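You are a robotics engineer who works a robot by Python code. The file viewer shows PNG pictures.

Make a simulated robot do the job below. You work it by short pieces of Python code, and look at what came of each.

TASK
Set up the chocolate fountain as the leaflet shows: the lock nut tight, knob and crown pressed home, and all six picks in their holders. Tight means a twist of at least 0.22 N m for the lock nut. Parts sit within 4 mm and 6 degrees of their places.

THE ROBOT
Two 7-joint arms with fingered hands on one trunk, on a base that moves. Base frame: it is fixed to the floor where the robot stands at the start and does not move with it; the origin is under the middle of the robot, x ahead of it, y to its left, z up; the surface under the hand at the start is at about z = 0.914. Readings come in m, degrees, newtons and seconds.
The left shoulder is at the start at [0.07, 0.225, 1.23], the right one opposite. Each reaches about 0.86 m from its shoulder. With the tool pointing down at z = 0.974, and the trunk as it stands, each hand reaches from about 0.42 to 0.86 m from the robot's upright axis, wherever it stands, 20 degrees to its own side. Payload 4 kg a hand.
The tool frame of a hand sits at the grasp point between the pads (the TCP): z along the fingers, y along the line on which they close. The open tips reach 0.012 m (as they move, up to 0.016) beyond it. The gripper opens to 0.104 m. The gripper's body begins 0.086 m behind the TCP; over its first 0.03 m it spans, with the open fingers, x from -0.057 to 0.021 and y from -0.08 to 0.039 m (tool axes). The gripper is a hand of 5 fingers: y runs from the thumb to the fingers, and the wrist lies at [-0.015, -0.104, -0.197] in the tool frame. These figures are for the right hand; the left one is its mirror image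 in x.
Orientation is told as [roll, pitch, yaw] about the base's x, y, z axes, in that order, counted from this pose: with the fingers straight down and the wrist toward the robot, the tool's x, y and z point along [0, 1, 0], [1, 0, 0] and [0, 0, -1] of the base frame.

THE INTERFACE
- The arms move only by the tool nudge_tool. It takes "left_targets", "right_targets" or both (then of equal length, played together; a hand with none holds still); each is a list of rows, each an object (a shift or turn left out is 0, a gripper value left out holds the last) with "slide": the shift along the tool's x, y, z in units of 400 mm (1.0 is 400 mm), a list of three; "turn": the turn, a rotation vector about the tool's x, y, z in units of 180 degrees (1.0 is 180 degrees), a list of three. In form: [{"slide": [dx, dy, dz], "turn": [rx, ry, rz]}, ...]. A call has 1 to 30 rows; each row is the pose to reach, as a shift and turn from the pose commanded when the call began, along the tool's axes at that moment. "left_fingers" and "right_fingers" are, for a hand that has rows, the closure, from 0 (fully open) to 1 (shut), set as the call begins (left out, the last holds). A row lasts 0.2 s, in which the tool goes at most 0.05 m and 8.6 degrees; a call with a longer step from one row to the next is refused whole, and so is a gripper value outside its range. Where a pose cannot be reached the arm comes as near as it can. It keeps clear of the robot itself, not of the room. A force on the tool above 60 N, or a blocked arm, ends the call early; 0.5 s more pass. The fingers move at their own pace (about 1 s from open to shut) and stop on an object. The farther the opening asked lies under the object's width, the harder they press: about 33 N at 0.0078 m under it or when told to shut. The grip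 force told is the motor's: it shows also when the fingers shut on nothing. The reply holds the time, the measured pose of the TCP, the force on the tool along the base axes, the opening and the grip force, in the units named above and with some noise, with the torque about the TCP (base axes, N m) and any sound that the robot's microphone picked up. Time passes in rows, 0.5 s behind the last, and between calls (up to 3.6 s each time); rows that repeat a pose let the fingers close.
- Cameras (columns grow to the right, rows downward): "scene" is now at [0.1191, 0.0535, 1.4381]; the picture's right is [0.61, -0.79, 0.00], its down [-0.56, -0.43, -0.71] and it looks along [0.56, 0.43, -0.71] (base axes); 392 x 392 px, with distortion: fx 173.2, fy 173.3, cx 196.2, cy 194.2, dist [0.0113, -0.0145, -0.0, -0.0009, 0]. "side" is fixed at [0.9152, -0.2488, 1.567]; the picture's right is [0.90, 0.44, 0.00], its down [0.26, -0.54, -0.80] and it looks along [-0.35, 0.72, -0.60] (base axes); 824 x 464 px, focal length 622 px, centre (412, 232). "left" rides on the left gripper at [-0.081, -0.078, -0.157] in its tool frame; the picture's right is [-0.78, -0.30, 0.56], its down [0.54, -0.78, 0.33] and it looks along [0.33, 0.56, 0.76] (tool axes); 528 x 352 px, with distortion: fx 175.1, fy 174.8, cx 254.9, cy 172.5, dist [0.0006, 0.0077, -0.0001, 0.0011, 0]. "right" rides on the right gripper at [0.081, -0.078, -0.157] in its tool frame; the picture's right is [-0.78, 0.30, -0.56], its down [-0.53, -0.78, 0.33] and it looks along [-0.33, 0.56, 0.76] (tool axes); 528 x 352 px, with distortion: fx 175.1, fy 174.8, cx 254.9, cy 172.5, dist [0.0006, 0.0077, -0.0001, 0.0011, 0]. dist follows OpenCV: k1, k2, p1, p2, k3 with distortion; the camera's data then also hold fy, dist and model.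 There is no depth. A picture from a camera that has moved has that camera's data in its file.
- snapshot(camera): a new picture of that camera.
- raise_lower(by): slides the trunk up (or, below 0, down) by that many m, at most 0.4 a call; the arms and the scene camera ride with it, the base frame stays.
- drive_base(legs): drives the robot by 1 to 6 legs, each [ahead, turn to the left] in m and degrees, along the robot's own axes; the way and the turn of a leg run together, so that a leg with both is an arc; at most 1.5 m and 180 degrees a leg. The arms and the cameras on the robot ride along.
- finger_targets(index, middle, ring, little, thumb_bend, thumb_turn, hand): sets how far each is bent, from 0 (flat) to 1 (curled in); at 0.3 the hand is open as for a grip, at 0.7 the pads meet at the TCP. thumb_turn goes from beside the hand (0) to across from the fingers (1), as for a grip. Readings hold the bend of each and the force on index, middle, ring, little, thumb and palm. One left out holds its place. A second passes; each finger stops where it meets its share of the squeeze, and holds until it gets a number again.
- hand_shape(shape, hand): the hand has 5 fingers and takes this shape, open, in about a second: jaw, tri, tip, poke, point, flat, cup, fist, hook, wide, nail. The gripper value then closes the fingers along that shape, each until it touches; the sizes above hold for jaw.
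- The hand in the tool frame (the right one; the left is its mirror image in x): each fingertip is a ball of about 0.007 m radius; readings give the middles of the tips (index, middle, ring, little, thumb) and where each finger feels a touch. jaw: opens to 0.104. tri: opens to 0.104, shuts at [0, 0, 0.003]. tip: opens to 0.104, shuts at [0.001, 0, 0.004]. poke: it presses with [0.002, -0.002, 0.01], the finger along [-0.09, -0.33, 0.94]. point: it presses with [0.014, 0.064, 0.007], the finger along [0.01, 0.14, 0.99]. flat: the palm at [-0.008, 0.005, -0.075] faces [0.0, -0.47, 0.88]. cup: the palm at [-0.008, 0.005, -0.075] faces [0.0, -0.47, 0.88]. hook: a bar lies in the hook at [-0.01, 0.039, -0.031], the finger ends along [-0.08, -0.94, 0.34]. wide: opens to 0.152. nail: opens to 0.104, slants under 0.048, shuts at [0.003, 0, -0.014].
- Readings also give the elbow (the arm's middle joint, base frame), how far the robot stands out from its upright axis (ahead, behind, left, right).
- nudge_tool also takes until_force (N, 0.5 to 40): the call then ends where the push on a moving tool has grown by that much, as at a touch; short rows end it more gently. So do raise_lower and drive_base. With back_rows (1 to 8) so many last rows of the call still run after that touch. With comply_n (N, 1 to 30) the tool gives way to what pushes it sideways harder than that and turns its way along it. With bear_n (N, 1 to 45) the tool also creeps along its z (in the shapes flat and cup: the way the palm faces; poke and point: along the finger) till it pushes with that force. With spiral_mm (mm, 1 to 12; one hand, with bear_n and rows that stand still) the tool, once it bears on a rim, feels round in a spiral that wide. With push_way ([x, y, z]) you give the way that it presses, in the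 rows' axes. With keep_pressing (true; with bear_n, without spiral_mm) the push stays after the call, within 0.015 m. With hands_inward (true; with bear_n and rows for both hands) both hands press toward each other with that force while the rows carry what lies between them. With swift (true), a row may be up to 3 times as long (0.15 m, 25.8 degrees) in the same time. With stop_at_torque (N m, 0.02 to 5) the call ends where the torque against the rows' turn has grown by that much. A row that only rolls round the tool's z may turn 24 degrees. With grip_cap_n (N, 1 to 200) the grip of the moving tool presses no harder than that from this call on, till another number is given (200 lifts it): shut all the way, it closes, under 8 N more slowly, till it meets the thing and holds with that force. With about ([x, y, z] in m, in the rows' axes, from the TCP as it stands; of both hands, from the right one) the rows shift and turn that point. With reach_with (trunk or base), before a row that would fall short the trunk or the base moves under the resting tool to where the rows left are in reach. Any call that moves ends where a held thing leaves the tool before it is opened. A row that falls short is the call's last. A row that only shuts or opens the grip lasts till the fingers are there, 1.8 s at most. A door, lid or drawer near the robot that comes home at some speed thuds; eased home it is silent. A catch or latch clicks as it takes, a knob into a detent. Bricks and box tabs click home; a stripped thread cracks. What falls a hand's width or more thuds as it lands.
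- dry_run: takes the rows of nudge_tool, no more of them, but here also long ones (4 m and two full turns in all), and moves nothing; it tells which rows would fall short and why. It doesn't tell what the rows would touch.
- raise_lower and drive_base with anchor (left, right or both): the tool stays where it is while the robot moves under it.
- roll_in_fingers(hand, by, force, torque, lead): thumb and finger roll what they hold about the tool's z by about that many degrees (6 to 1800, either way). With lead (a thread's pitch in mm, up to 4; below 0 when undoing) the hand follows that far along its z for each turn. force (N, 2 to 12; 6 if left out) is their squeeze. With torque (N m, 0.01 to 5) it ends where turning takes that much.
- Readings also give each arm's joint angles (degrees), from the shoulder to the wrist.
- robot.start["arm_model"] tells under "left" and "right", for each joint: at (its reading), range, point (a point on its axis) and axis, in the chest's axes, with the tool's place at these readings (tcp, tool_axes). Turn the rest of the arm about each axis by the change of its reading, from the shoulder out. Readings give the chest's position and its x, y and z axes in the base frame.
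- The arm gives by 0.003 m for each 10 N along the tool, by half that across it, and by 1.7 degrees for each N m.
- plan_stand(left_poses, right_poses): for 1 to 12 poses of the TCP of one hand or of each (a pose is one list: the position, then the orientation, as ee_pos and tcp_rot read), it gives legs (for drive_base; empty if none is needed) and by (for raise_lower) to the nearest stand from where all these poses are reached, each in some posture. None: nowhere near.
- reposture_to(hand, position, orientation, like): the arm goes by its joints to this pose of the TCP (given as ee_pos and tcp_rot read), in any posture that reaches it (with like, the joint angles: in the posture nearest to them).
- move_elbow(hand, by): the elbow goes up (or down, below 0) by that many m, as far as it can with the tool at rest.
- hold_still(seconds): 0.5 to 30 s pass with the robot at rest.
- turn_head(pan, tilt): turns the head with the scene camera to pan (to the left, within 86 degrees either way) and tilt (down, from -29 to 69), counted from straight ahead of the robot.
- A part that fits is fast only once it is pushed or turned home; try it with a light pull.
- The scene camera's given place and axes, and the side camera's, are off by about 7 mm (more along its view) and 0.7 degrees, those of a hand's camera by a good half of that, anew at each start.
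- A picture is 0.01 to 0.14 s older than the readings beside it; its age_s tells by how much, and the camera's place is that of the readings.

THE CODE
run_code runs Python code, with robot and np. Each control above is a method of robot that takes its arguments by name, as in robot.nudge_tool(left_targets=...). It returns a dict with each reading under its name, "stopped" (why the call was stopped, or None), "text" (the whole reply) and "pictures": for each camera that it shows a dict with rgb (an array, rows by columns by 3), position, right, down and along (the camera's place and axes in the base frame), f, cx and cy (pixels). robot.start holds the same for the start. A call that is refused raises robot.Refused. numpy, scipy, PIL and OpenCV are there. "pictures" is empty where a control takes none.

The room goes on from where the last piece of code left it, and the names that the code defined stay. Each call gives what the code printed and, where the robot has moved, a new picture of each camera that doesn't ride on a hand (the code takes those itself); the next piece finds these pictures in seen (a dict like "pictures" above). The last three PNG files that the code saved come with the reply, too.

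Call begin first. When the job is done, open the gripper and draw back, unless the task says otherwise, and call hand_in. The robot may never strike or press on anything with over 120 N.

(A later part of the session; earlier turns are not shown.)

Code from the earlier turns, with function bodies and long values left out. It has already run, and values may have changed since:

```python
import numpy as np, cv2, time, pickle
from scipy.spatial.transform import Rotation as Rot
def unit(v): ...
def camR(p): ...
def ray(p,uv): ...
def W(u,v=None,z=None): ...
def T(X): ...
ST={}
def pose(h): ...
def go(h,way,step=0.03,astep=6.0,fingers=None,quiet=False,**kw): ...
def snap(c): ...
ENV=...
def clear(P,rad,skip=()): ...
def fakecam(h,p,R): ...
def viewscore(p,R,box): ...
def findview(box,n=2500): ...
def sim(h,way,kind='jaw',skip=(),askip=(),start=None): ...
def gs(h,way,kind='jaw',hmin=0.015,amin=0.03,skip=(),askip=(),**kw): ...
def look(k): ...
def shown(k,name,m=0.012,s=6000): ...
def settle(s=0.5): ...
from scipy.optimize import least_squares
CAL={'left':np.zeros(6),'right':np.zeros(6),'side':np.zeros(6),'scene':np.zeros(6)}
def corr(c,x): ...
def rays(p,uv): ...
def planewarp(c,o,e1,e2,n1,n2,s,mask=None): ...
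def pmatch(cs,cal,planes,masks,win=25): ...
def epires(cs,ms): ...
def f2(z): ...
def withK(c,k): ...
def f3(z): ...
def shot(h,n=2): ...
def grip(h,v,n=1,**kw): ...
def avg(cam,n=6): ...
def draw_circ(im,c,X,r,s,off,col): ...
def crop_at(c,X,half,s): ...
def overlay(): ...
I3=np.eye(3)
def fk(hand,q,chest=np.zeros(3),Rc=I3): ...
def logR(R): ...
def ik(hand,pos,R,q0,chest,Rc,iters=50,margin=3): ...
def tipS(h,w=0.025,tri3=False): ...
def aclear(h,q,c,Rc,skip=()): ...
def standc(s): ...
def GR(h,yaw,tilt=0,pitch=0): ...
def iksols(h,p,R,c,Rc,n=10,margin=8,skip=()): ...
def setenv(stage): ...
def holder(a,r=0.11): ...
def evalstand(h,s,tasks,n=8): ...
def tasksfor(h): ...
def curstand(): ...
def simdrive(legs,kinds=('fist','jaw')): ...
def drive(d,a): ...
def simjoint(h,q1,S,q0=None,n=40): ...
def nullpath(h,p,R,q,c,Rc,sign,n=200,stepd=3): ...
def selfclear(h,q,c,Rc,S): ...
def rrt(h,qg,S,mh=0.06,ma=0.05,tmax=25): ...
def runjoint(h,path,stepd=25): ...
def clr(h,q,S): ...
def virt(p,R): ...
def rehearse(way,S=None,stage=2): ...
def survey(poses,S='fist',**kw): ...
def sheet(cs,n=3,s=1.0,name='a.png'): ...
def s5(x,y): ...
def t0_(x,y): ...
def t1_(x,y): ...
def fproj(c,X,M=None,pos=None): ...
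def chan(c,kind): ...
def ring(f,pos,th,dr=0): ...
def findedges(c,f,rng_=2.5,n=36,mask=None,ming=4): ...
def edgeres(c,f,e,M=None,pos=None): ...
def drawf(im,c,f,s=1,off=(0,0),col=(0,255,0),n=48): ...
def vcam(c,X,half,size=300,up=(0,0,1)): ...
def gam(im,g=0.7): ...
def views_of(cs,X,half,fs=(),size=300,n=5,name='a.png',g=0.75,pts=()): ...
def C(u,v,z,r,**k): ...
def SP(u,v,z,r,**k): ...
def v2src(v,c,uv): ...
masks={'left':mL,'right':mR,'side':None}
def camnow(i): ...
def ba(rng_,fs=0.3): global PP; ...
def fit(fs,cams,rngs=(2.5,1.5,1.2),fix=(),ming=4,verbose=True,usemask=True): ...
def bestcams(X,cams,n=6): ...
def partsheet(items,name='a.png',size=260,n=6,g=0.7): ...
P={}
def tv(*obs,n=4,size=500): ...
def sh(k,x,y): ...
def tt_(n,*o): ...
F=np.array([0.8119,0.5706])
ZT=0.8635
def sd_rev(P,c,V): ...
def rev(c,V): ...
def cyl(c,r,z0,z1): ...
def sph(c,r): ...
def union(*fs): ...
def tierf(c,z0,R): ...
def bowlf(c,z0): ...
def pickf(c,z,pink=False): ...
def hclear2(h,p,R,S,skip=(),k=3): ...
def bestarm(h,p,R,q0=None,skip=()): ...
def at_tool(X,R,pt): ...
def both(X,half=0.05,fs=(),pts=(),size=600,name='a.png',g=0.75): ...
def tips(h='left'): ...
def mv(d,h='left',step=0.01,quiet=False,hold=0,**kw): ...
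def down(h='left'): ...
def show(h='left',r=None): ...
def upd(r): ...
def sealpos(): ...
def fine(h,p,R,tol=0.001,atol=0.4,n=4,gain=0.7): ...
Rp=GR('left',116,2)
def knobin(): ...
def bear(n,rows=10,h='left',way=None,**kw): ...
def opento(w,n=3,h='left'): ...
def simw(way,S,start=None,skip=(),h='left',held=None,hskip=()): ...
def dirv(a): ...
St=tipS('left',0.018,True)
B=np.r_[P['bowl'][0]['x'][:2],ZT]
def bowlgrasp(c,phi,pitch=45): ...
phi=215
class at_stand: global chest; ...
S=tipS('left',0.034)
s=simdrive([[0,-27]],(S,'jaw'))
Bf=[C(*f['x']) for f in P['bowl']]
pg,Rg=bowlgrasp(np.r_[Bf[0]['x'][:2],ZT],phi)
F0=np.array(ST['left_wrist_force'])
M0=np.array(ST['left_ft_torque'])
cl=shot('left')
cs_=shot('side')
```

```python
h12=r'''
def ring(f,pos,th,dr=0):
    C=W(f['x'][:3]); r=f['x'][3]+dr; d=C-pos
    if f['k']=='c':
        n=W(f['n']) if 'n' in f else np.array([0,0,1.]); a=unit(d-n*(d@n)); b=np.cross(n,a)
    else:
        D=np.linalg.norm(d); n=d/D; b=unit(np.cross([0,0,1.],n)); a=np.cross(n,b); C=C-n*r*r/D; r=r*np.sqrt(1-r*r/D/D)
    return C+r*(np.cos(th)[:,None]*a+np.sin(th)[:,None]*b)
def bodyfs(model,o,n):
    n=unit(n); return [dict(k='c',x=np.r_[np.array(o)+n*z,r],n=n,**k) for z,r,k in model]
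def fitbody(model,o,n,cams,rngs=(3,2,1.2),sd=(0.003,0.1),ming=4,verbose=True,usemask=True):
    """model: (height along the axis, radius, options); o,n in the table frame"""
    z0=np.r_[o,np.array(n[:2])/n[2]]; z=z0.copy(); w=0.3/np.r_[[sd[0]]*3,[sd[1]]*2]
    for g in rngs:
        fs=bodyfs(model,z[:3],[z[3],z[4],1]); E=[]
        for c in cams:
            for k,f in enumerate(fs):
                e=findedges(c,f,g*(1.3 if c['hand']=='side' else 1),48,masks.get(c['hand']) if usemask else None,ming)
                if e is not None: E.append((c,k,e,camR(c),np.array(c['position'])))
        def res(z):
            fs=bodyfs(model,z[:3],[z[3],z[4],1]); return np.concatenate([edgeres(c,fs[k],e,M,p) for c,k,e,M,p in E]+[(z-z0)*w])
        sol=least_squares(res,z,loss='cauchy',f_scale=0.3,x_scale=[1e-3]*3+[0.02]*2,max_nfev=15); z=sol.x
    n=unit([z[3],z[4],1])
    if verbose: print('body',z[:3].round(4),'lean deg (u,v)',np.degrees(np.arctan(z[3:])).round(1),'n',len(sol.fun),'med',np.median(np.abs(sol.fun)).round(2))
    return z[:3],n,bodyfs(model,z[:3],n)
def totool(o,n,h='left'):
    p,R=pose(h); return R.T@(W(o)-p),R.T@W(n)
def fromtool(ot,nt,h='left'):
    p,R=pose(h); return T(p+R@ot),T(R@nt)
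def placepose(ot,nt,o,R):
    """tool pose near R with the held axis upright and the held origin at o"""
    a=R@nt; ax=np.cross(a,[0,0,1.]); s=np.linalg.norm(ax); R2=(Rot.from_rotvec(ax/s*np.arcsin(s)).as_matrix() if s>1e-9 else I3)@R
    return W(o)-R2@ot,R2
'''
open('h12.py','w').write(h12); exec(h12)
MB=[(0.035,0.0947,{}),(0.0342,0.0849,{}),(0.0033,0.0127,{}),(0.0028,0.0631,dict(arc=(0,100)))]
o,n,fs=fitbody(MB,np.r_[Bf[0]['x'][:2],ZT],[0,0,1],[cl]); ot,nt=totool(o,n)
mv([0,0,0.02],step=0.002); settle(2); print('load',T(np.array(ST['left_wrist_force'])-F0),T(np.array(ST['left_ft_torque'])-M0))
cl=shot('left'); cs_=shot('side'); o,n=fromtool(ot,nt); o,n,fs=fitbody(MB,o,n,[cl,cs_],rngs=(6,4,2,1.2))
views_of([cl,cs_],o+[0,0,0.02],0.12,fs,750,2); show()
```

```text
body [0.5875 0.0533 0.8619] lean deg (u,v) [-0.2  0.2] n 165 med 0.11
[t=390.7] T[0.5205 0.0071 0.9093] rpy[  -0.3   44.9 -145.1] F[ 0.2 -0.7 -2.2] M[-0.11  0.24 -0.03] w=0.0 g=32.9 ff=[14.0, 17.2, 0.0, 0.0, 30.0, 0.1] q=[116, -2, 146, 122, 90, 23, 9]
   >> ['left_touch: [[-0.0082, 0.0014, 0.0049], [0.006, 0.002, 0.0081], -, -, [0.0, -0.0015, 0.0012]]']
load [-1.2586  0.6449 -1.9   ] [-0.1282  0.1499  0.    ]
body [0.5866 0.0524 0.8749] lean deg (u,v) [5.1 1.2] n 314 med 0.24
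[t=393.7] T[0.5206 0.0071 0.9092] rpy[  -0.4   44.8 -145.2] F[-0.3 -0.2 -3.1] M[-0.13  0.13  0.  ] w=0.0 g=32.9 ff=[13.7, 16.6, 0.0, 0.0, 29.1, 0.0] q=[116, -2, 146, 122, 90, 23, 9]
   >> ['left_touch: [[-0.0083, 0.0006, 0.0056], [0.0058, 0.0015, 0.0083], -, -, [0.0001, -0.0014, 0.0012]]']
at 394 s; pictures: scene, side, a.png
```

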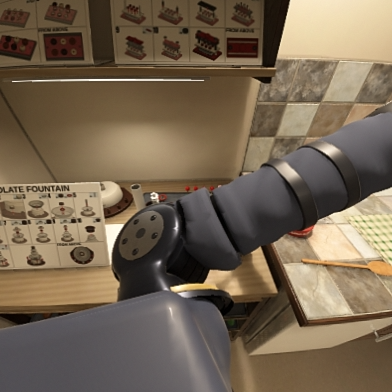

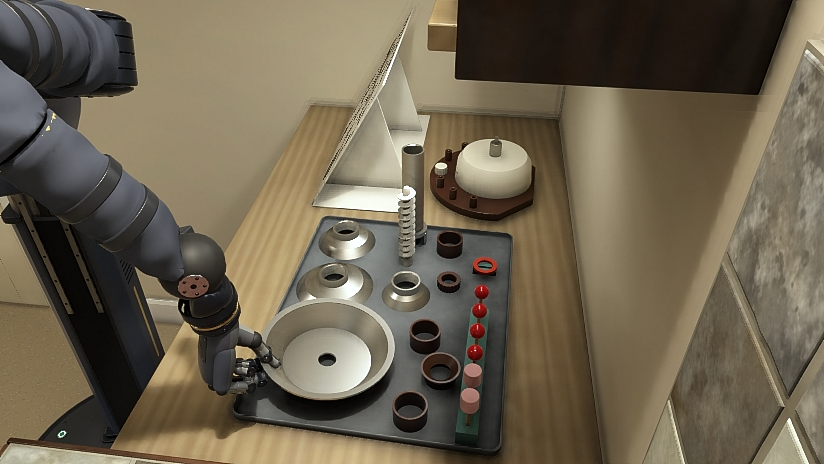

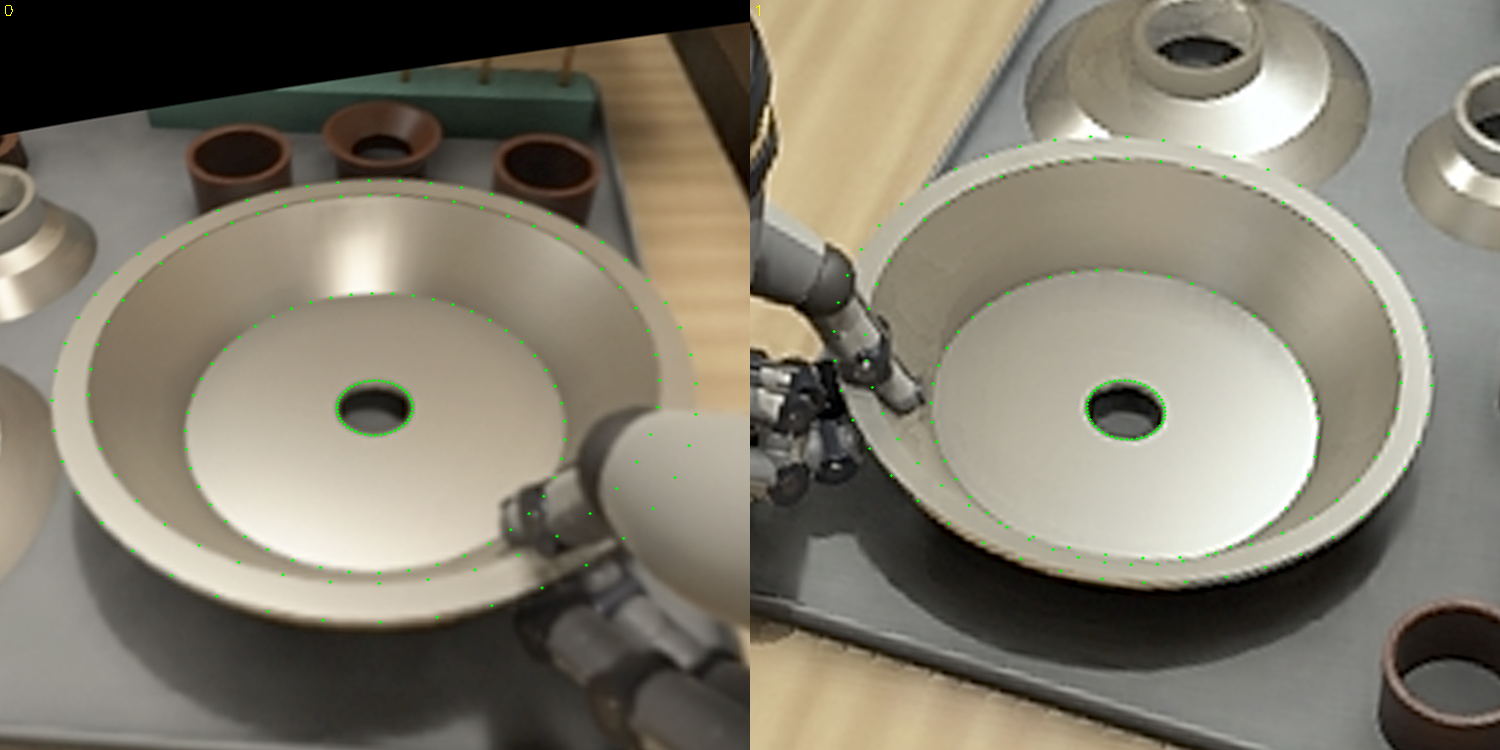

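```python
ot,nt=totool(o,n); ENV.pop('bowl')
def heldS(ot,nt,prof,nth=24):
    a=unit(np.cross(nt,[1,0,0.3])); b=np.cross(nt,a)
    return np.array([np.r_[ot+nt*z+r*(np.cos(t)*a+np.sin(t)*b),0.001] for r,z in prof for t in np.linspace(0,2*np.pi,nth,endpoint=False)])
p1,R1=placepose(ot,nt,[0.587,0.053,0.92],Rg); p2,R2=placepose(ot,nt,[0.60,0.06,1.0],Rg)
go('left',[(p1,R1),(p2,R2)],step=0.008,astep=2)
for i in range(2):
    settle(2); cl=shot('left'); cs_=shot('side'); o,n,fs=fitbody(MB,*fromtool(ot,nt),[cl,cs_],rngs=(5,3,2,1.2)); ot,nt=totool(o,n); print(ot,nt)
BS=heldS(ot,nt,[(0.095,0.034),(0.065,0)])
way=[placepose(ot,nt,X,GR('left',a,0,50)) for X,a in [((0.70,0.08,1.0),225),((0.82,0.15,1.0),240),((0.825,0.42,1.0),250),(np.r_[F,0.995],250)]]
simw(way,St,held=BS); views_of([cl,cs_],o+[0,0,0.02],0.12,fs,600,2)
```

```text
[t=397.4] T[0.531  0.0142 1.0279] rpy[   2.8   49.5 -143. ] F[-0.6  0.  -2.9] M[-0.11  0.18  0.01] w=0.0 g=32.8 ff=[14.6, 15.8, 0.0, 0.0, 29.2, 0.0] q=[136, -7, 141, 129, 52, 22, 39]
   >> ['left_touch: [[-0.0078, -0.0001, 0.0049], [0.0063, 0.0021, 0.0083], -, -, [0.0, -0.0024, 0.0005]]']
body [0.5998 0.0578 0.9999] lean deg (u,v) [ 2.3 -0.2] n 324 med 0.21
[ 0.0023 -0.031   0.0804] [ 0.0568 -0.7791 -0.6243]
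body [0.599  0.0584 0.999 ] lean deg (u,v) [-0.3  4.6] n 326 med 0.24
[ 0.0014 -0.0301  0.0807] [-0.0371 -0.7868 -0.6161]
[0.642 0.022 1.026] hand (0.0768, 'cstuff', 44) arm (0.1771, 'shelf') obj (0.062, 'r3') err 0.0 [123, 3, 127, 107, 45, 39, 48] min|q6| 24
[0.779 0.079 1.026] hand (0.0616, 'r3', 36) arm (0.0894, 'shelf') obj (0.049, 'back') err 0.0 [113, 25, 117, 77, 42, 55, 58] min|q6| 40
[0.797 0.343 1.026] hand (0.0601, 'r1', 36) arm (0.051, 'shelf') obj (0.0379, 'tube') err 0.0 [127, 51, 99, 79, 42, 49, 39] min|q6| 48
[0.783 0.494 1.021] hand (0.0528, 'tube', 21) arm (0.0496, 'shelf') obj (0.0232, 'boss') err 0.0 [141, 66, 79, 71, 49, 51, 22] min|q6| 48
at 403 s; pictures: scene, side, a.png
```

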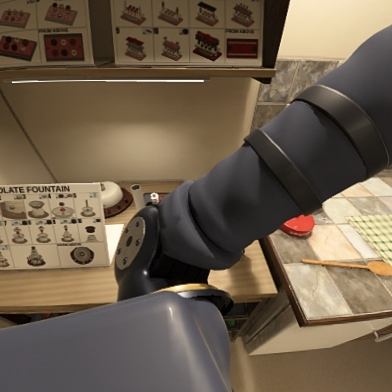

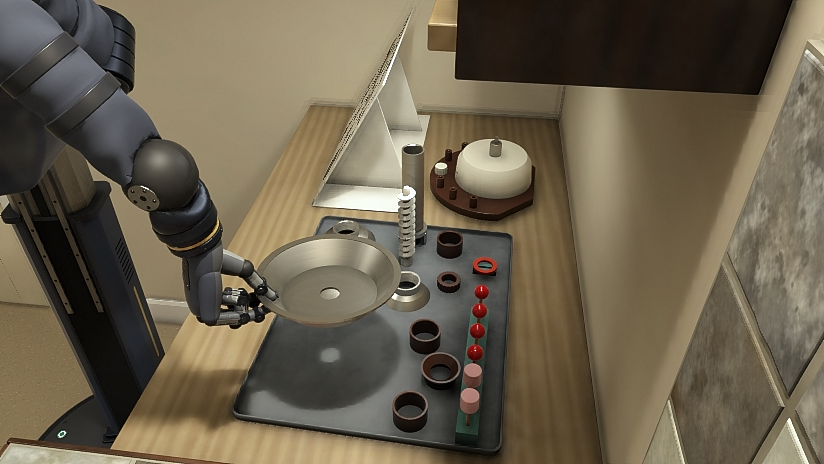

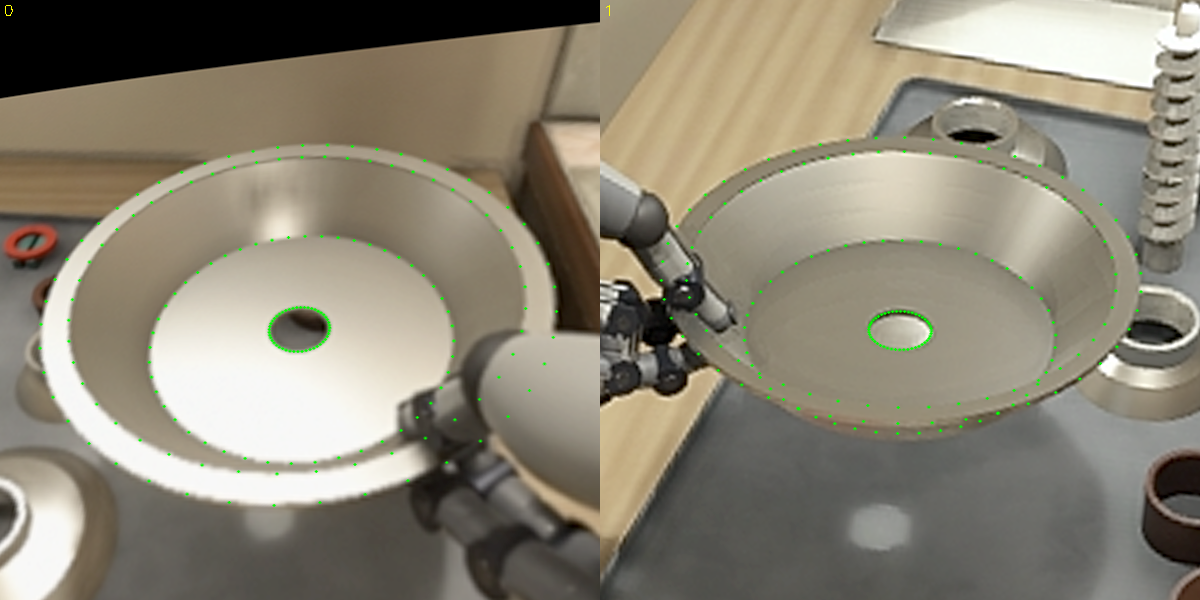

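```python
for i in range(6):
    cl=shot('left',1); o,n,fs=fitbody(MB,*fromtool(ot,nt),[cl],rngs=(5,3,1.5),verbose=False); a,b=totool(o,n); print(ST['time'],a,b,ST['left_finger forces'],ST['left_fingertips'][0],ST['left_fingertips'][1],ST['left_fingertips'][4])
ot,nt=a,b
```

```text
403.9 [ 0.0015 -0.03    0.0813] [-0.0287 -0.7859 -0.6177] [15.5, 13.8, 0.0, 0.1, 28.1, 0.0] [-0.0084, 0.0041, 0.0034] [0.01, 0.005, 0.0031] [0.0003, -0.0056, 0.0017]
404.4 [ 0.0016 -0.03    0.0814] [-0.0287 -0.7861 -0.6175] [15.3, 13.7, 0.1, 0.1, 28.0, 0.0] [-0.0084, 0.0041, 0.0034] [0.01, 0.005, 0.0031] [0.0003, -0.0056, 0.0017]
404.9 [ 0.0007 -0.0299  0.0817] [ 0.0044 -0.7848 -0.6197] [15.9, 14.1, 0.0, 0.0, 28.3, 0.0] [-0.0084, 0.0041, 0.0034] [0.01, 0.005, 0.0031] [0.0003, -0.0056, 0.0017]
405.4 [ 0.0008 -0.0299  0.0817] [ 0.0054 -0.7847 -0.6199] [15.8, 14.1, 0.0, 0.0, 28.2, 0.0] [-0.0084, 0.0041, 0.0034] [0.01, 0.005, 0.0031] [0.0003, -0.0056, 0.0017]
405.9 [ 0.0008 -0.0299  0.0817] [ 0.0059 -0.7851 -0.6193] [15.5, 14.2, 0.0, 0.0, 28.2, 0.1] [-0.0084, 0.0041, 0.0034] [0.01, 0.005, 0.0031] [0.0003, -0.0056, 0.0017]
406.5 [ 0.0006 -0.0299  0.0817] [ 0.0066 -0.7851 -0.6193] [15.5, 14.2, 0.0, 0.0, 28.0, 0.1] [-0.0084, 0.0041, 0.0034] [0.01, 0.005, 0.0031] [0.0003, -0.0056, 0.0017]
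at 406 s; pictures: scene, side
```

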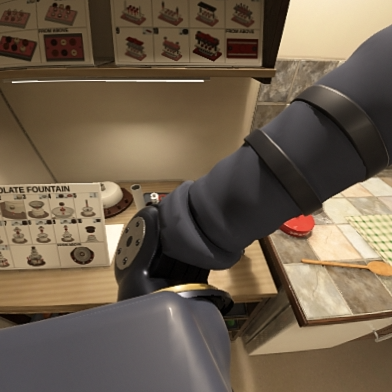

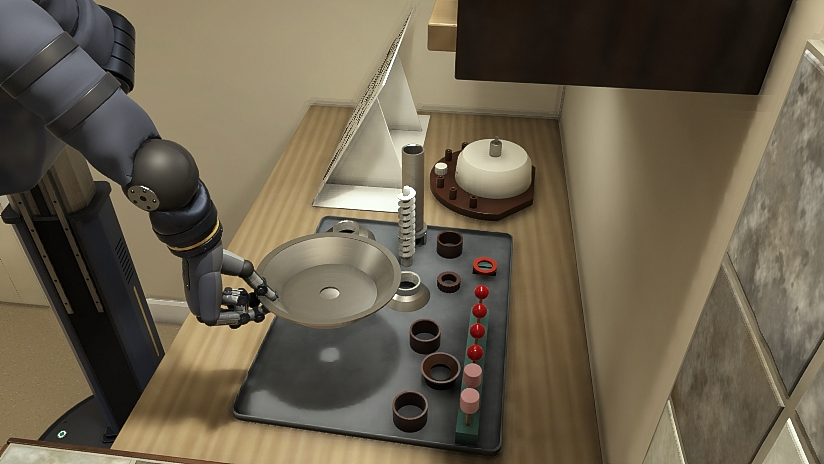

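```python
way=[placepose(ot,nt,X,GR('left',a,0,50)) for X,a in [((0.70,0.08,1.0),225),((0.82,0.15,1.0),240),((0.825,0.42,1.0),250)]]
gs('left',way,St,step=0.015,astep=3); settle()
cl=shot('left'); o,n,fs=fitbody(MB,*fromtool(ot,nt),[cl],rngs=(5,3,1.5)); ot,nt=totool(o,n)
p1,R1=placepose(ot,nt,np.r_[F,0.995],GR('left',250,0,50))
gs('left',(p1,R1),St,step=0.012); settle()
cl=shot('left'); cs_=shot('side'); o,n,fs=fitbody(MB,*fromtool(ot,nt),[cl],rngs=(5,3,1.5)); ot,nt=totool(o,n); print(ot,nt)
BOSS=[C(*F,0.959,0.0115),C(*F,0.972,0.004)]
views_of([cl,cs_],np.r_[F,0.98],0.12,fs+BOSS,750,2)
```

```text
[t=414.9] T[0.7947 0.3424 1.0259] rpy[   0.9   51.7 -109.1] F[ 0.1 -0.  -2.4] M[-0.19  0.09 -0.01] w=0.0 g=33.0 ff=[11.9, 19.0, 0.0, 0.0, 28.8, 0.1] q=[133, 50, 98, 82, 41, 44, 39]
   >> ['left_touch: [[-0.0069, -0.0013, 0.0041], [0.0062, 0.0016, 0.0076], -, -, [0.0013, -0.0018, -0.0007]]']
   sim ((0.0617, 'r1', 36), (0.0499, 'shelf', 11), np.float64(0.0), array([130.,  50.,  98.,  81.,  44.,  46.,  37.])) now arm (0.0488, 'shelf', 11)
body [0.826  0.4187 0.9997] lean deg (u,v) [ 5.6 -3. ] n 144 med 0.19
[t=419.2] T[0.7775 0.4958 1.022 ] rpy[  10.6   50.1 -102. ] F[ 0.2  0.8 -3.3] M[-0.23  0.03 -0.02] w=0.0 g=33.0 ff=[20.1, 11.0, 0.0, 0.0, 30.2, 0.0] q=[153, 63, 71, 79, 58, 44, 11]
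   >> ['left_touch: [[-0.0104, 0.002, 0.005], [0.0067, -0.0009, 0.0081], -, -, [-0.002, -0.0026, -0.0005]]']
   sim ((0.0474, 'tube', 21), (0.0478, 'shelf', 11), np.float64(0.0), array([158.,  63.,  70.,  78.,  53.,  42.,  13.])) now arm (0.0571, 'shelf', 10)
body [0.8015 0.57   0.9966] lean deg (u,v) [2.6 1.8] n 67 med 0.38
[-0.0061 -0.03    0.0757] [ 0.148  -0.7925 -0.5916]
at 421 s; pictures: scene, side, a.png
```

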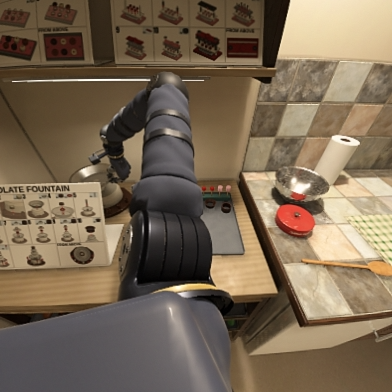

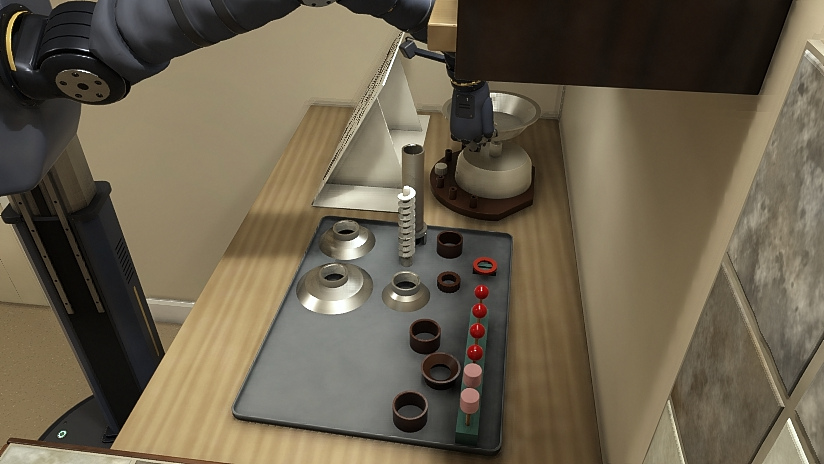

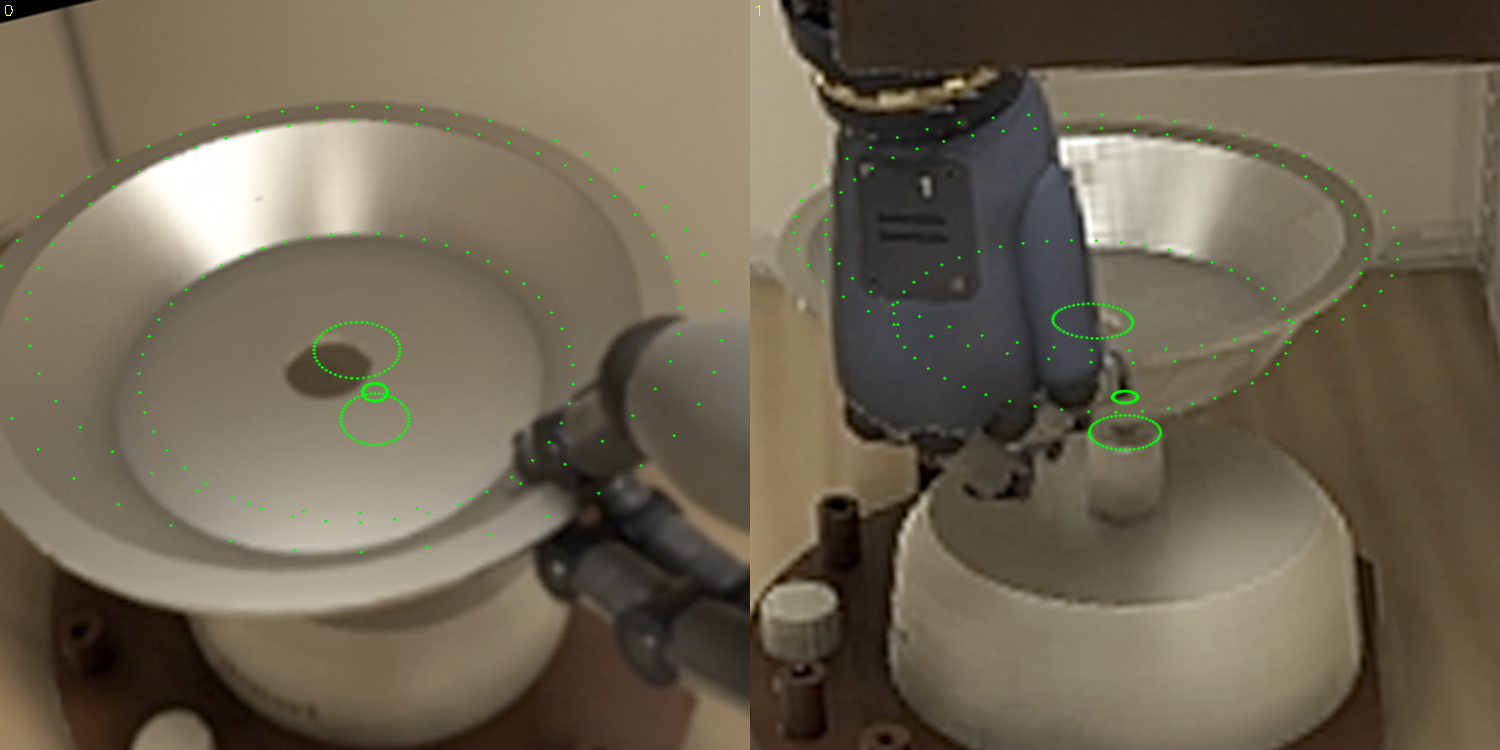

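```python
v=vcam(cl,W(np.r_[F,0.98]),0.12,750); o0,d=ray(v,(328,370)); p,R=pose('left')
ts=np.linspace(0.15,0.35,400); Xs=o0+ts[:,None]*d; X=Xs[np.argmin(np.abs(np.linalg.norm(Xs-p,axis=1)-0.085))]
o,n,fs=fitbody(MB,T(X)-[0,0,0.003],[0,0,1],[cl,cs_],rngs=(6,4,3,2,1.5),sd=(0.005,0.2),ming=2); ot,nt=totool(o,n); print(ot,nt)
cl=shot('left'); cs_=shot('side')
o,n,fs=fitbody(MB,o,n,[cl,cs_],rngs=(5,3,2,1.5),ming=2); ot,nt=totool(o,n); print(ot,nt)
views_of([cl,cs_],np.r_[F,0.98],0.13,fs+BOSS,750,2); show()
```

```text
body [0.7948 0.5758 0.992 ] lean deg (u,v) [-3.9  2.2] n 256 med 0.35
[-0.0149 -0.0292  0.0804] [ 0.0397 -0.7811 -0.6231]
body [0.7976 0.5744 0.9917] lean deg (u,v) [-3.   2.6] n 265 med 0.37
[-0.0119 -0.0285  0.0806] [ 0.0525 -0.7877 -0.6138]
[t=421.7] T[0.7779 0.496  1.0219] rpy[  10.5   50.2 -102. ] F[ 0.6 -0.  -3.1] M[-0.23  0.04 -0.03] w=0.0 g=33.2 ff=[15.5, 15.0, 0.0, 0.0, 29.0, 0.1] q=[153, 63, 72, 79, 57, 44, 11]
   >> ['left_touch: [[-0.0076, 0.0008, 0.0047], [0.0065, 0.0006, 0.0075], -, -, [0.001, -0.0018, 0.0012]]']
at 422 s; pictures: scene, side, a.png
```

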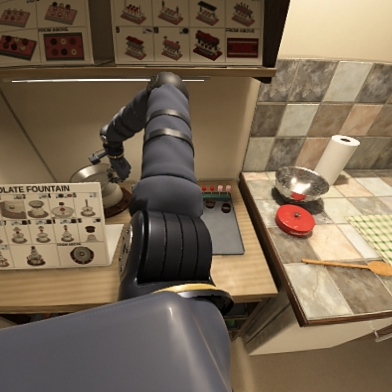

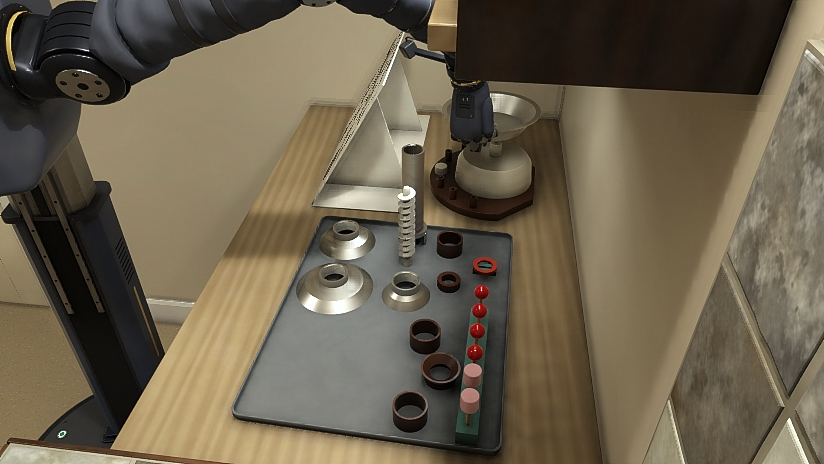

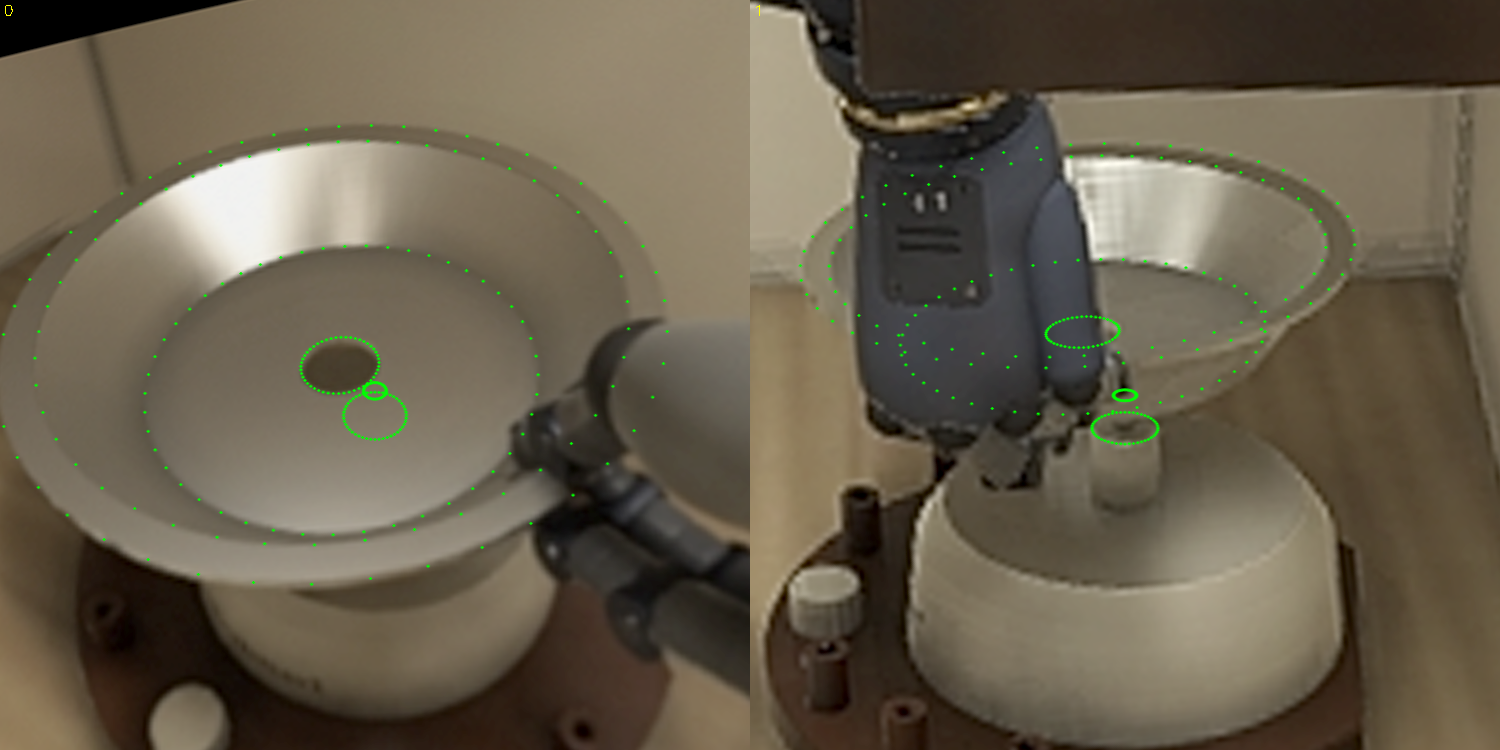

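```python
def trackbowl():
    global ot,nt,cl,cs_,fs
    cl=shot('left',1); cs_=corr(snap('side'),CAL['side']); cs_['hand']='side'
    o,n,fs=fitbody(MB,*fromtool(ot,nt),[cl,cs_],rngs=(6,4,2,1.5),sd=(0.005,0.2),ming=2); ot,nt=totool(o,n); return o,n
p1,R1=placepose(ot,nt,np.r_[F,0.988],pose('left')[1]); go('left',(p1,R1),step=0.004,astep=1)
for z in(0.98,0.967):
    o,n=trackbowl(); d=np.r_[F,z]-o
    if z<0.975 and np.hypot(*d[:2])>0.006: print('too far off'); break
    mv(d,step=0.003,until_force=2.5 if z<0.975 else 5)
o,n=trackbowl(); views_of([cl,cs_],np.r_[F,0.965],0.06,fs+BOSS,750,2)
```

```text
[t=423.2] T[0.7942 0.491  1.0163] rpy[   4.9   52.1 -106.3] F[ 0.9  0.2 -1.6] M[-0.25  0.1  -0.01] w=0.0 g=33.6 ff=[11.1, 19.2, 0.0, 0.0, 27.8, 0.1] q=[147, 66, 77, 73, 52, 46, 19]
   >> ['left_touch: [[-0.0058, -0.0017, 0.004], [0.0068, 0.0017, 0.007], -, -, [0.0031, -0.0033, -0.0007]]']
body [0.8209 0.5695 0.9884] lean deg (u,v) [ 9.6 -8.1] n 218 med 0.44
[t=425.2] T[0.7838 0.4908 1.008 ] rpy[   4.9   51.9 -106.4] F[ 0.9 -0.3 -2.8] M[-0.19  0.09  0.  ] w=0.0 g=32.5 ff=[12.4, 18.2, 0.0, 0.1, 28.6, 0.0] q=[148, 65, 77, 75, 52, 44, 18]
   >> ['left_touch: [[-0.008, -0.002, 0.0043], [0.0096, 0.0034, 0.0074], -, -, [0.0016, -0.0036, 0.0002]]']
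body [0.8161 0.5692 0.9817] lean deg (u,v) [ 7.7 -4.7] n 281 med 0.3
[t=428.0] T[0.7812 0.4924 0.9926] rpy[   4.9   51.9 -106.5] F[-0.2  0.3 -2.3] M[-0.19  0.07  0.  ] w=0.0 g=33.5 ff=[13.3, 17.0, 0.0, 0.0, 29.0, 0.1] q=[148, 66, 78, 76, 52, 42, 17]
   >> ['left_touch: [[-0.0073, 0.0002, 0.0032], [0.0065, 0.0015, 0.0072], -, -, [0.0005, -0.0023, -0.001]]']
body [0.8098 0.5715 0.9663] lean deg (u,v) [ 3.5 -2.6] n 277 med 0.44
at 429 s; pictures: scene, side, a.png
```

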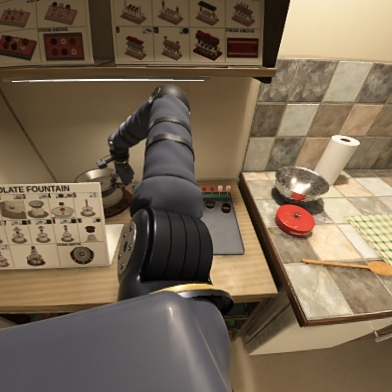

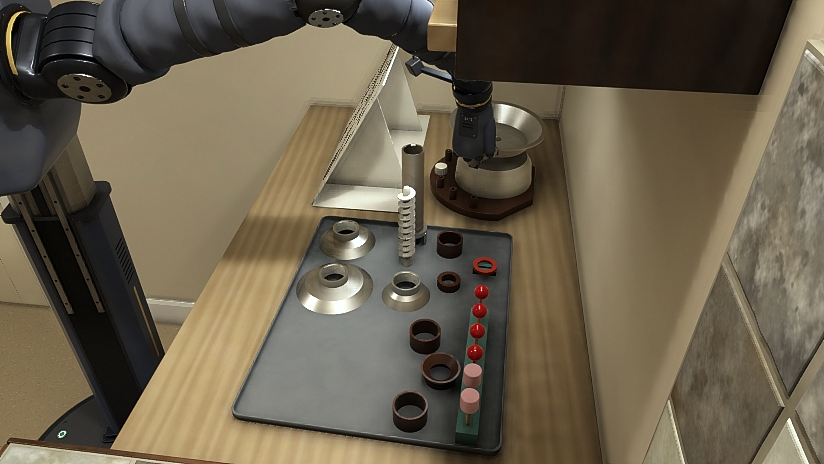

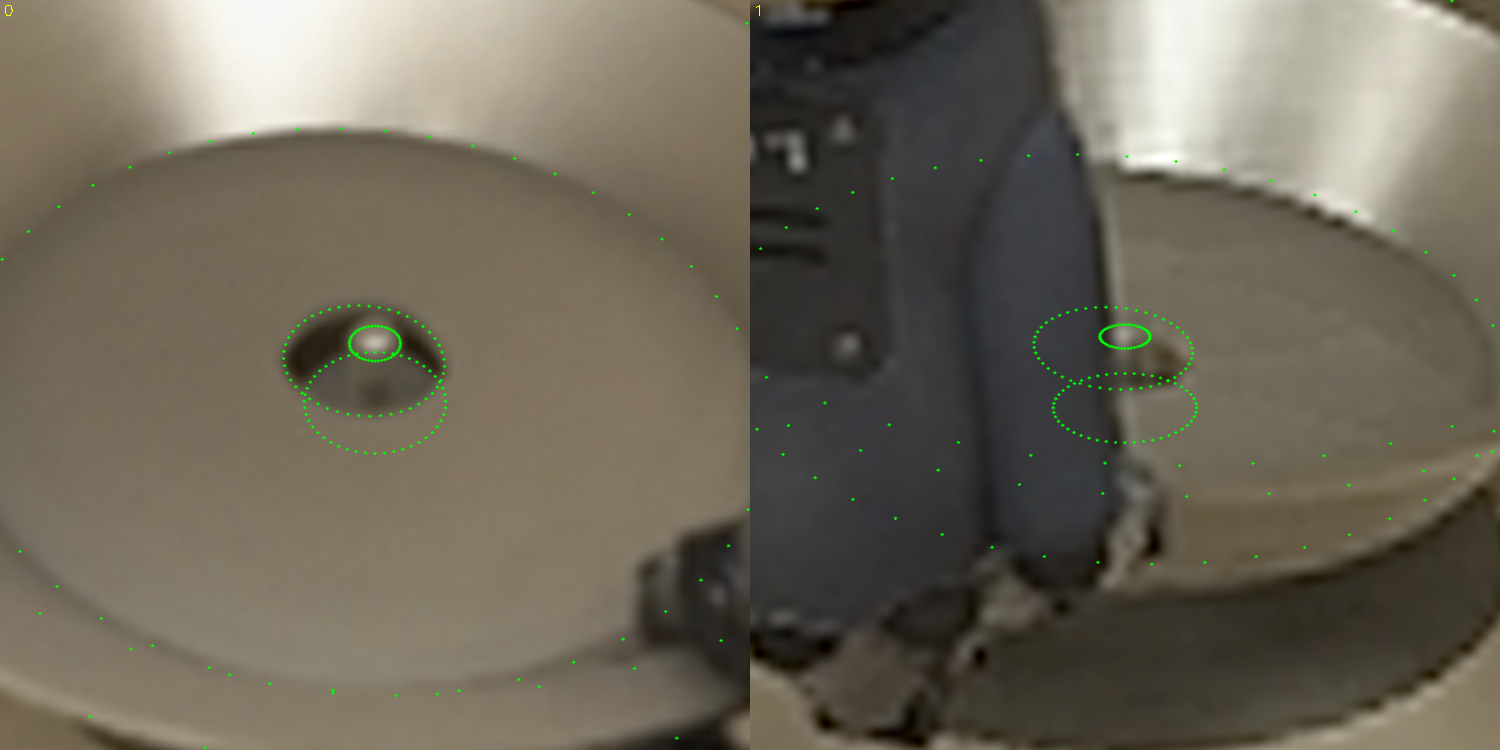

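```python
mv([0.002,-0.0008,-0.004],step=0.002); o,n=trackbowl()
d=np.r_[F-o[:2],0]*0.7+[0,0,-0.003]; mv(d,step=0.001,until_force=2)
mv([0,0,-0.009],step=0.001,until_force=2)
o,n=trackbowl(); views_of([cl,cs_],np.r_[F,0.955],0.06,fs+BOSS,750,2); show()
```

```text
[t=429.6] T[0.7841 0.4917 0.9881] rpy[   5.1   51.9 -106.6] F[ 2.7  0.4 -2. ] M[-0.22 -0.02 -0.22] w=0.0 g=33.2 ff=[18.4, 15.1, 0.0, 0.0, 32.0, 0.0] q=[148, 67, 79, 75, 52, 41, 17]
   >> ['left_touch: [[-0.0105, 0.0021, 0.0049], [0.0049, -0.0011, 0.008], -, -, [-0.0053, -0.0031, 0.0002]]']
body [0.8131 0.571  0.9609] lean deg (u,v) [-1.4  0.8] n 164 med 0.56
[t=431.4] T[0.7822 0.4904 0.986 ] rpy[   5.    51.9 -106.5] F[ 1.  -1.4 -2.7] M[-0.16  0.01 -0.06] w=0.0 g=33.1 ff=[18.3, 13.8, 0.1, 0.0, 31.0, 0.1] q=[148, 67, 79, 75, 52, 41, 17]
   >> ['left_touch: [[-0.0092, 0.0018, 0.0042], [0.0069, -0.0003, 0.0089], -, -, [-0.004, -0.002, 0.0014]]']
[t=433.6] T[0.7821 0.4923 0.9788] rpy[   4.7   52.  -106.1] F[-1.7  0.9 -2.7] M[-0.18  0.1   0.09] w=0.0 g=33.1 ff=[11.4, 16.6, 0.0, 0.1, 25.4, 0.1] q=[147, 68, 80, 75, 52, 40, 18]
   >> ['left_touch: [[-0.005, -0.0041, 0.0016], [0.0109, 0.0038, 0.0083], -, -, [0.0078, -0.0018, 0.0001]]']
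body [0.8112 0.5708 0.9565] lean deg (u,v) [  8.5 -12.8] n 171 med 0.59
[t=434.2] T[0.7823 0.4921 0.979 ] rpy[   4.7   52.  -106.2] F[-0.2  0.4 -1.2] M[-0.11  0.09  0.06] w=0.0 g=33.3 ff=[8.6, 17.8, 0.0, 0.0, 24.1, 0.1] q=[147, 68, 80, 75, 52, 40, 18]
   >> ['left_touch: [[-0.0068, -0.004, 0.0034], [0.0111, 0.0042, 0.0074], -, -, [0.0054, -0.0003, -0.0003]]']
at 434 s; pictures: scene, side, a.png
```

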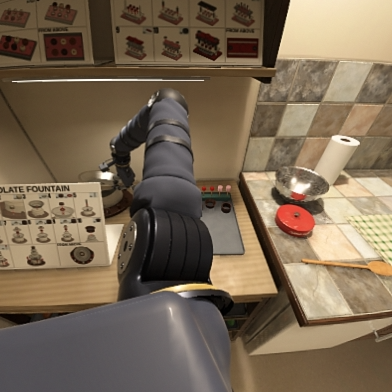

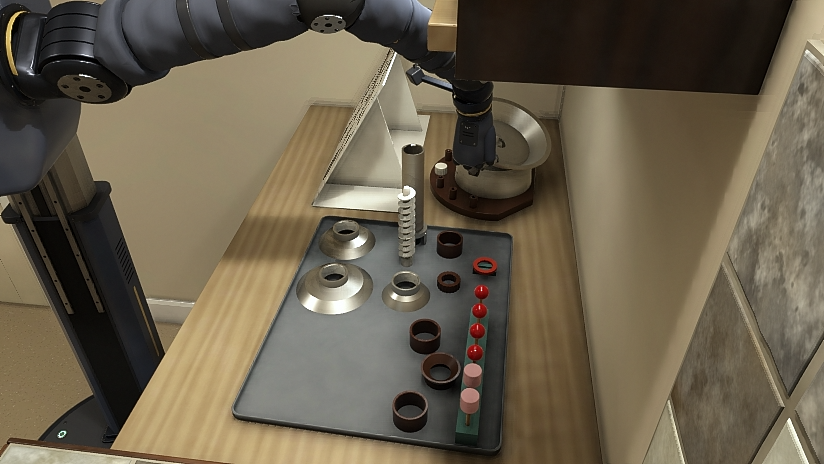

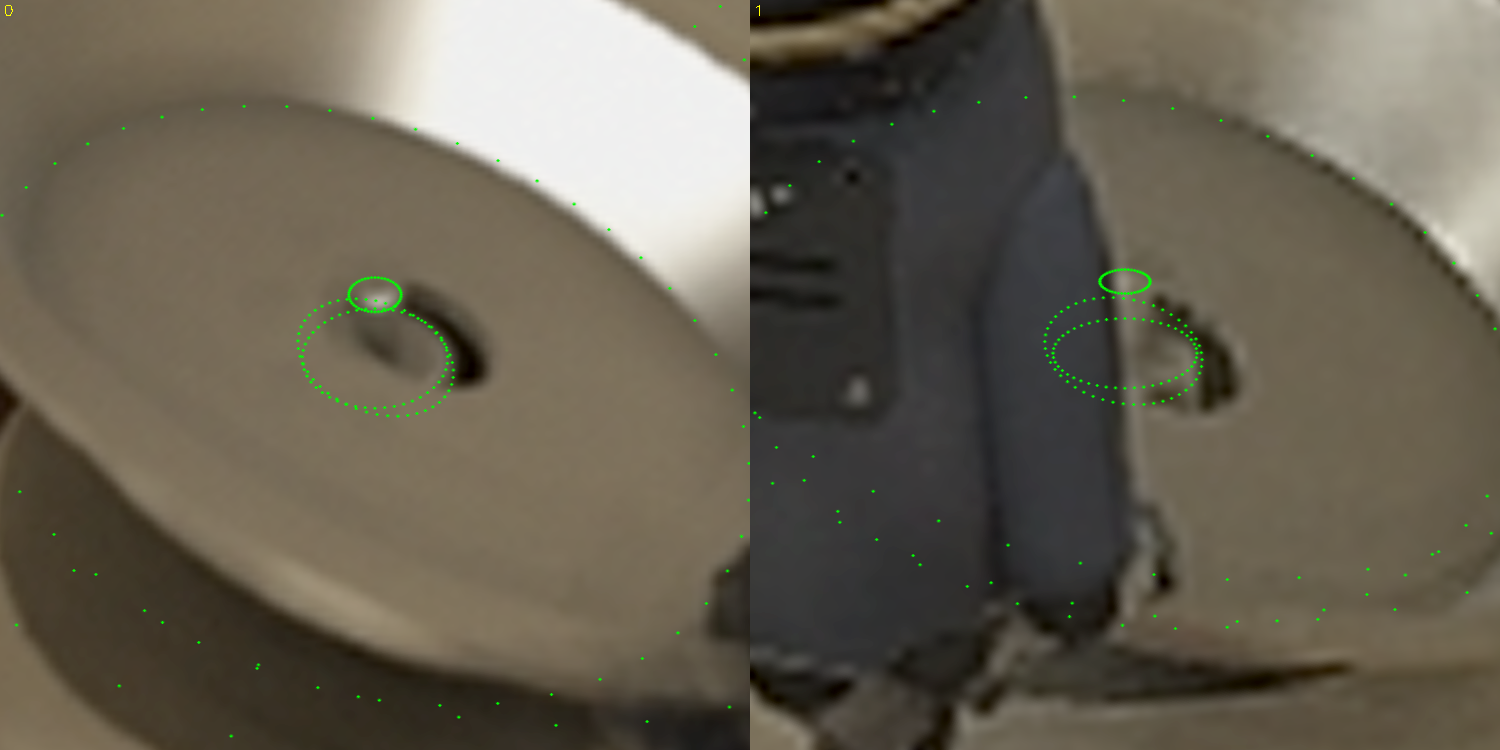

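```python
mv([-0.001,0,0.006],step=0.002)
ims=[]
for i in range(8):
    c=shot('left',1); ims.append(gam(vcam(c,W(np.r_[F,0.965]),0.13,400)['rgb'])); print(ST['time'],ST['left_finger forces'],T(ST['left_wrist_force']).round(1),T(ST['left_ft_torque']).round(2),ST['left_bend'],ST['left_touch'])
sheet(ims,4)
```

```text
[t=435.5] T[0.781  0.4917 0.984 ] rpy[   4.9   51.8 -106.4] F[-0.5 -0.  -2.5] M[-0.2   0.11  0.03] w=0.0 g=32.7 ff=[13.6, 18.3, 0.0, 0.1, 28.9, 0.1] q=[148, 67, 79, 75, 52, 41, 17]
   >> ['left_touch: [[-0.0043, -0.0019, 0.0039], [0.0118, 0.0033, 0.0076], -, -, [0.0048, -0.0018, -0.0003]]']
436.0 [13.7, 18.0, 0.0, 0.0, 29.6, 0.0] [ 0.1 -1.1 -3.2] [-0.17  0.12 -0.01] [0.71, 0.7, 1.0, 1.0, 0.71, 1.0] [[-0.0057, -0.0024, 0.0038], [0.0115, 0.0039, 0.0091], None, None, [0.003, -0.0023, 0.0004]]
436.5 [13.5, 17.0, 0.1, 0.1, 29.4, 0.0] [ 0.3 -0.6 -3.4] [-0.16  0.08  0.05] [0.71, 0.7, 1.0, 1.0, 0.71, 1.0] [[-0.0068, -0.0026, 0.0035], [0.0099, 0.0035, 0.007], None, None, [0.0019, -0.0016, 0.0014]]
437.0 [13.5, 17.0, 0.0, 0.0, 29.3, 0.0] [ 0.1  0.4 -2.2] [-0.14  0.06  0.02] [0.71, 0.7, 1.0, 1.0, 0.71, 1.0] [[-0.0064, -0.0026, 0.0041], [0.0097, 0.0027, 0.0062], None, None, [0.002, -0.0018, 0.0012]]
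437.5 [13.6, 17.3, 0.0, 0.0, 30.7, 0.1] [-0.  -1.  -1.7] [-0.12  0.04 -0.02] [0.71, 0.71, 1.0, 1.0, 0.71, 1.0] [[-0.0075, -0.0009, 0.0043], [0.0081, 0.002, 0.0057], None, None, [0.0004, -0.0018, 0.0013]]
438.0 [13.6, 17.3, 0.1, 0.0, 30.5, 0.0] [ 1.2 -1.2 -0.7] [-0.15  0.08  0.01] [0.71, 0.71, 1.0, 1.0, 0.71, 1.0] [[-0.0083, -0.001, 0.0042], [0.0077, 0.0016, 0.0058], None, None, [0.0012, -0.0023, 0.0009]]
438.5 [13.6, 17.3, 0.0, 0.0, 30.5, 0.0] [ 0.4 -0.4 -1.2] [-0.12  0.04 -0.02] [0.71, 0.71, 1.0, 1.0, 0.71, 1.0] [[-0.0084, -0.0012, 0.0042], [0.0078, 0.0016, 0.006], None, None, [0.0013, -0.0018, 0.0013]]
439.0 [13.5, 17.4, 0.0, 0.1, 30.5, 0.0] [ 0.4  0.1 -1.3] [-0.14  0.05 -0.02] [0.71, 0.71, 1.0, 1.0, 0.71, 1.0] [[-0.0078, -0.0009, 0.0042], [0.0079, 0.0019, 0.0063], None, None, [0.0011, -0.0018, 0.0016]]
439.5 [14.7, 16.3, 0.1, 0.1, 30.7, 0.0] [-1.  -0.6 -1.1] [-0.16  0.06  0.01] [0.71, 0.71, 1.0, 1.0, 0.71, 1.0] [[-0.007, -0.002, 0.0048], [0.0076, 0.0026, 0.0066], None, None, [0.0019, -0.0017, 0.0004]]
at 440 s; pictures: scene, side, a.png
```

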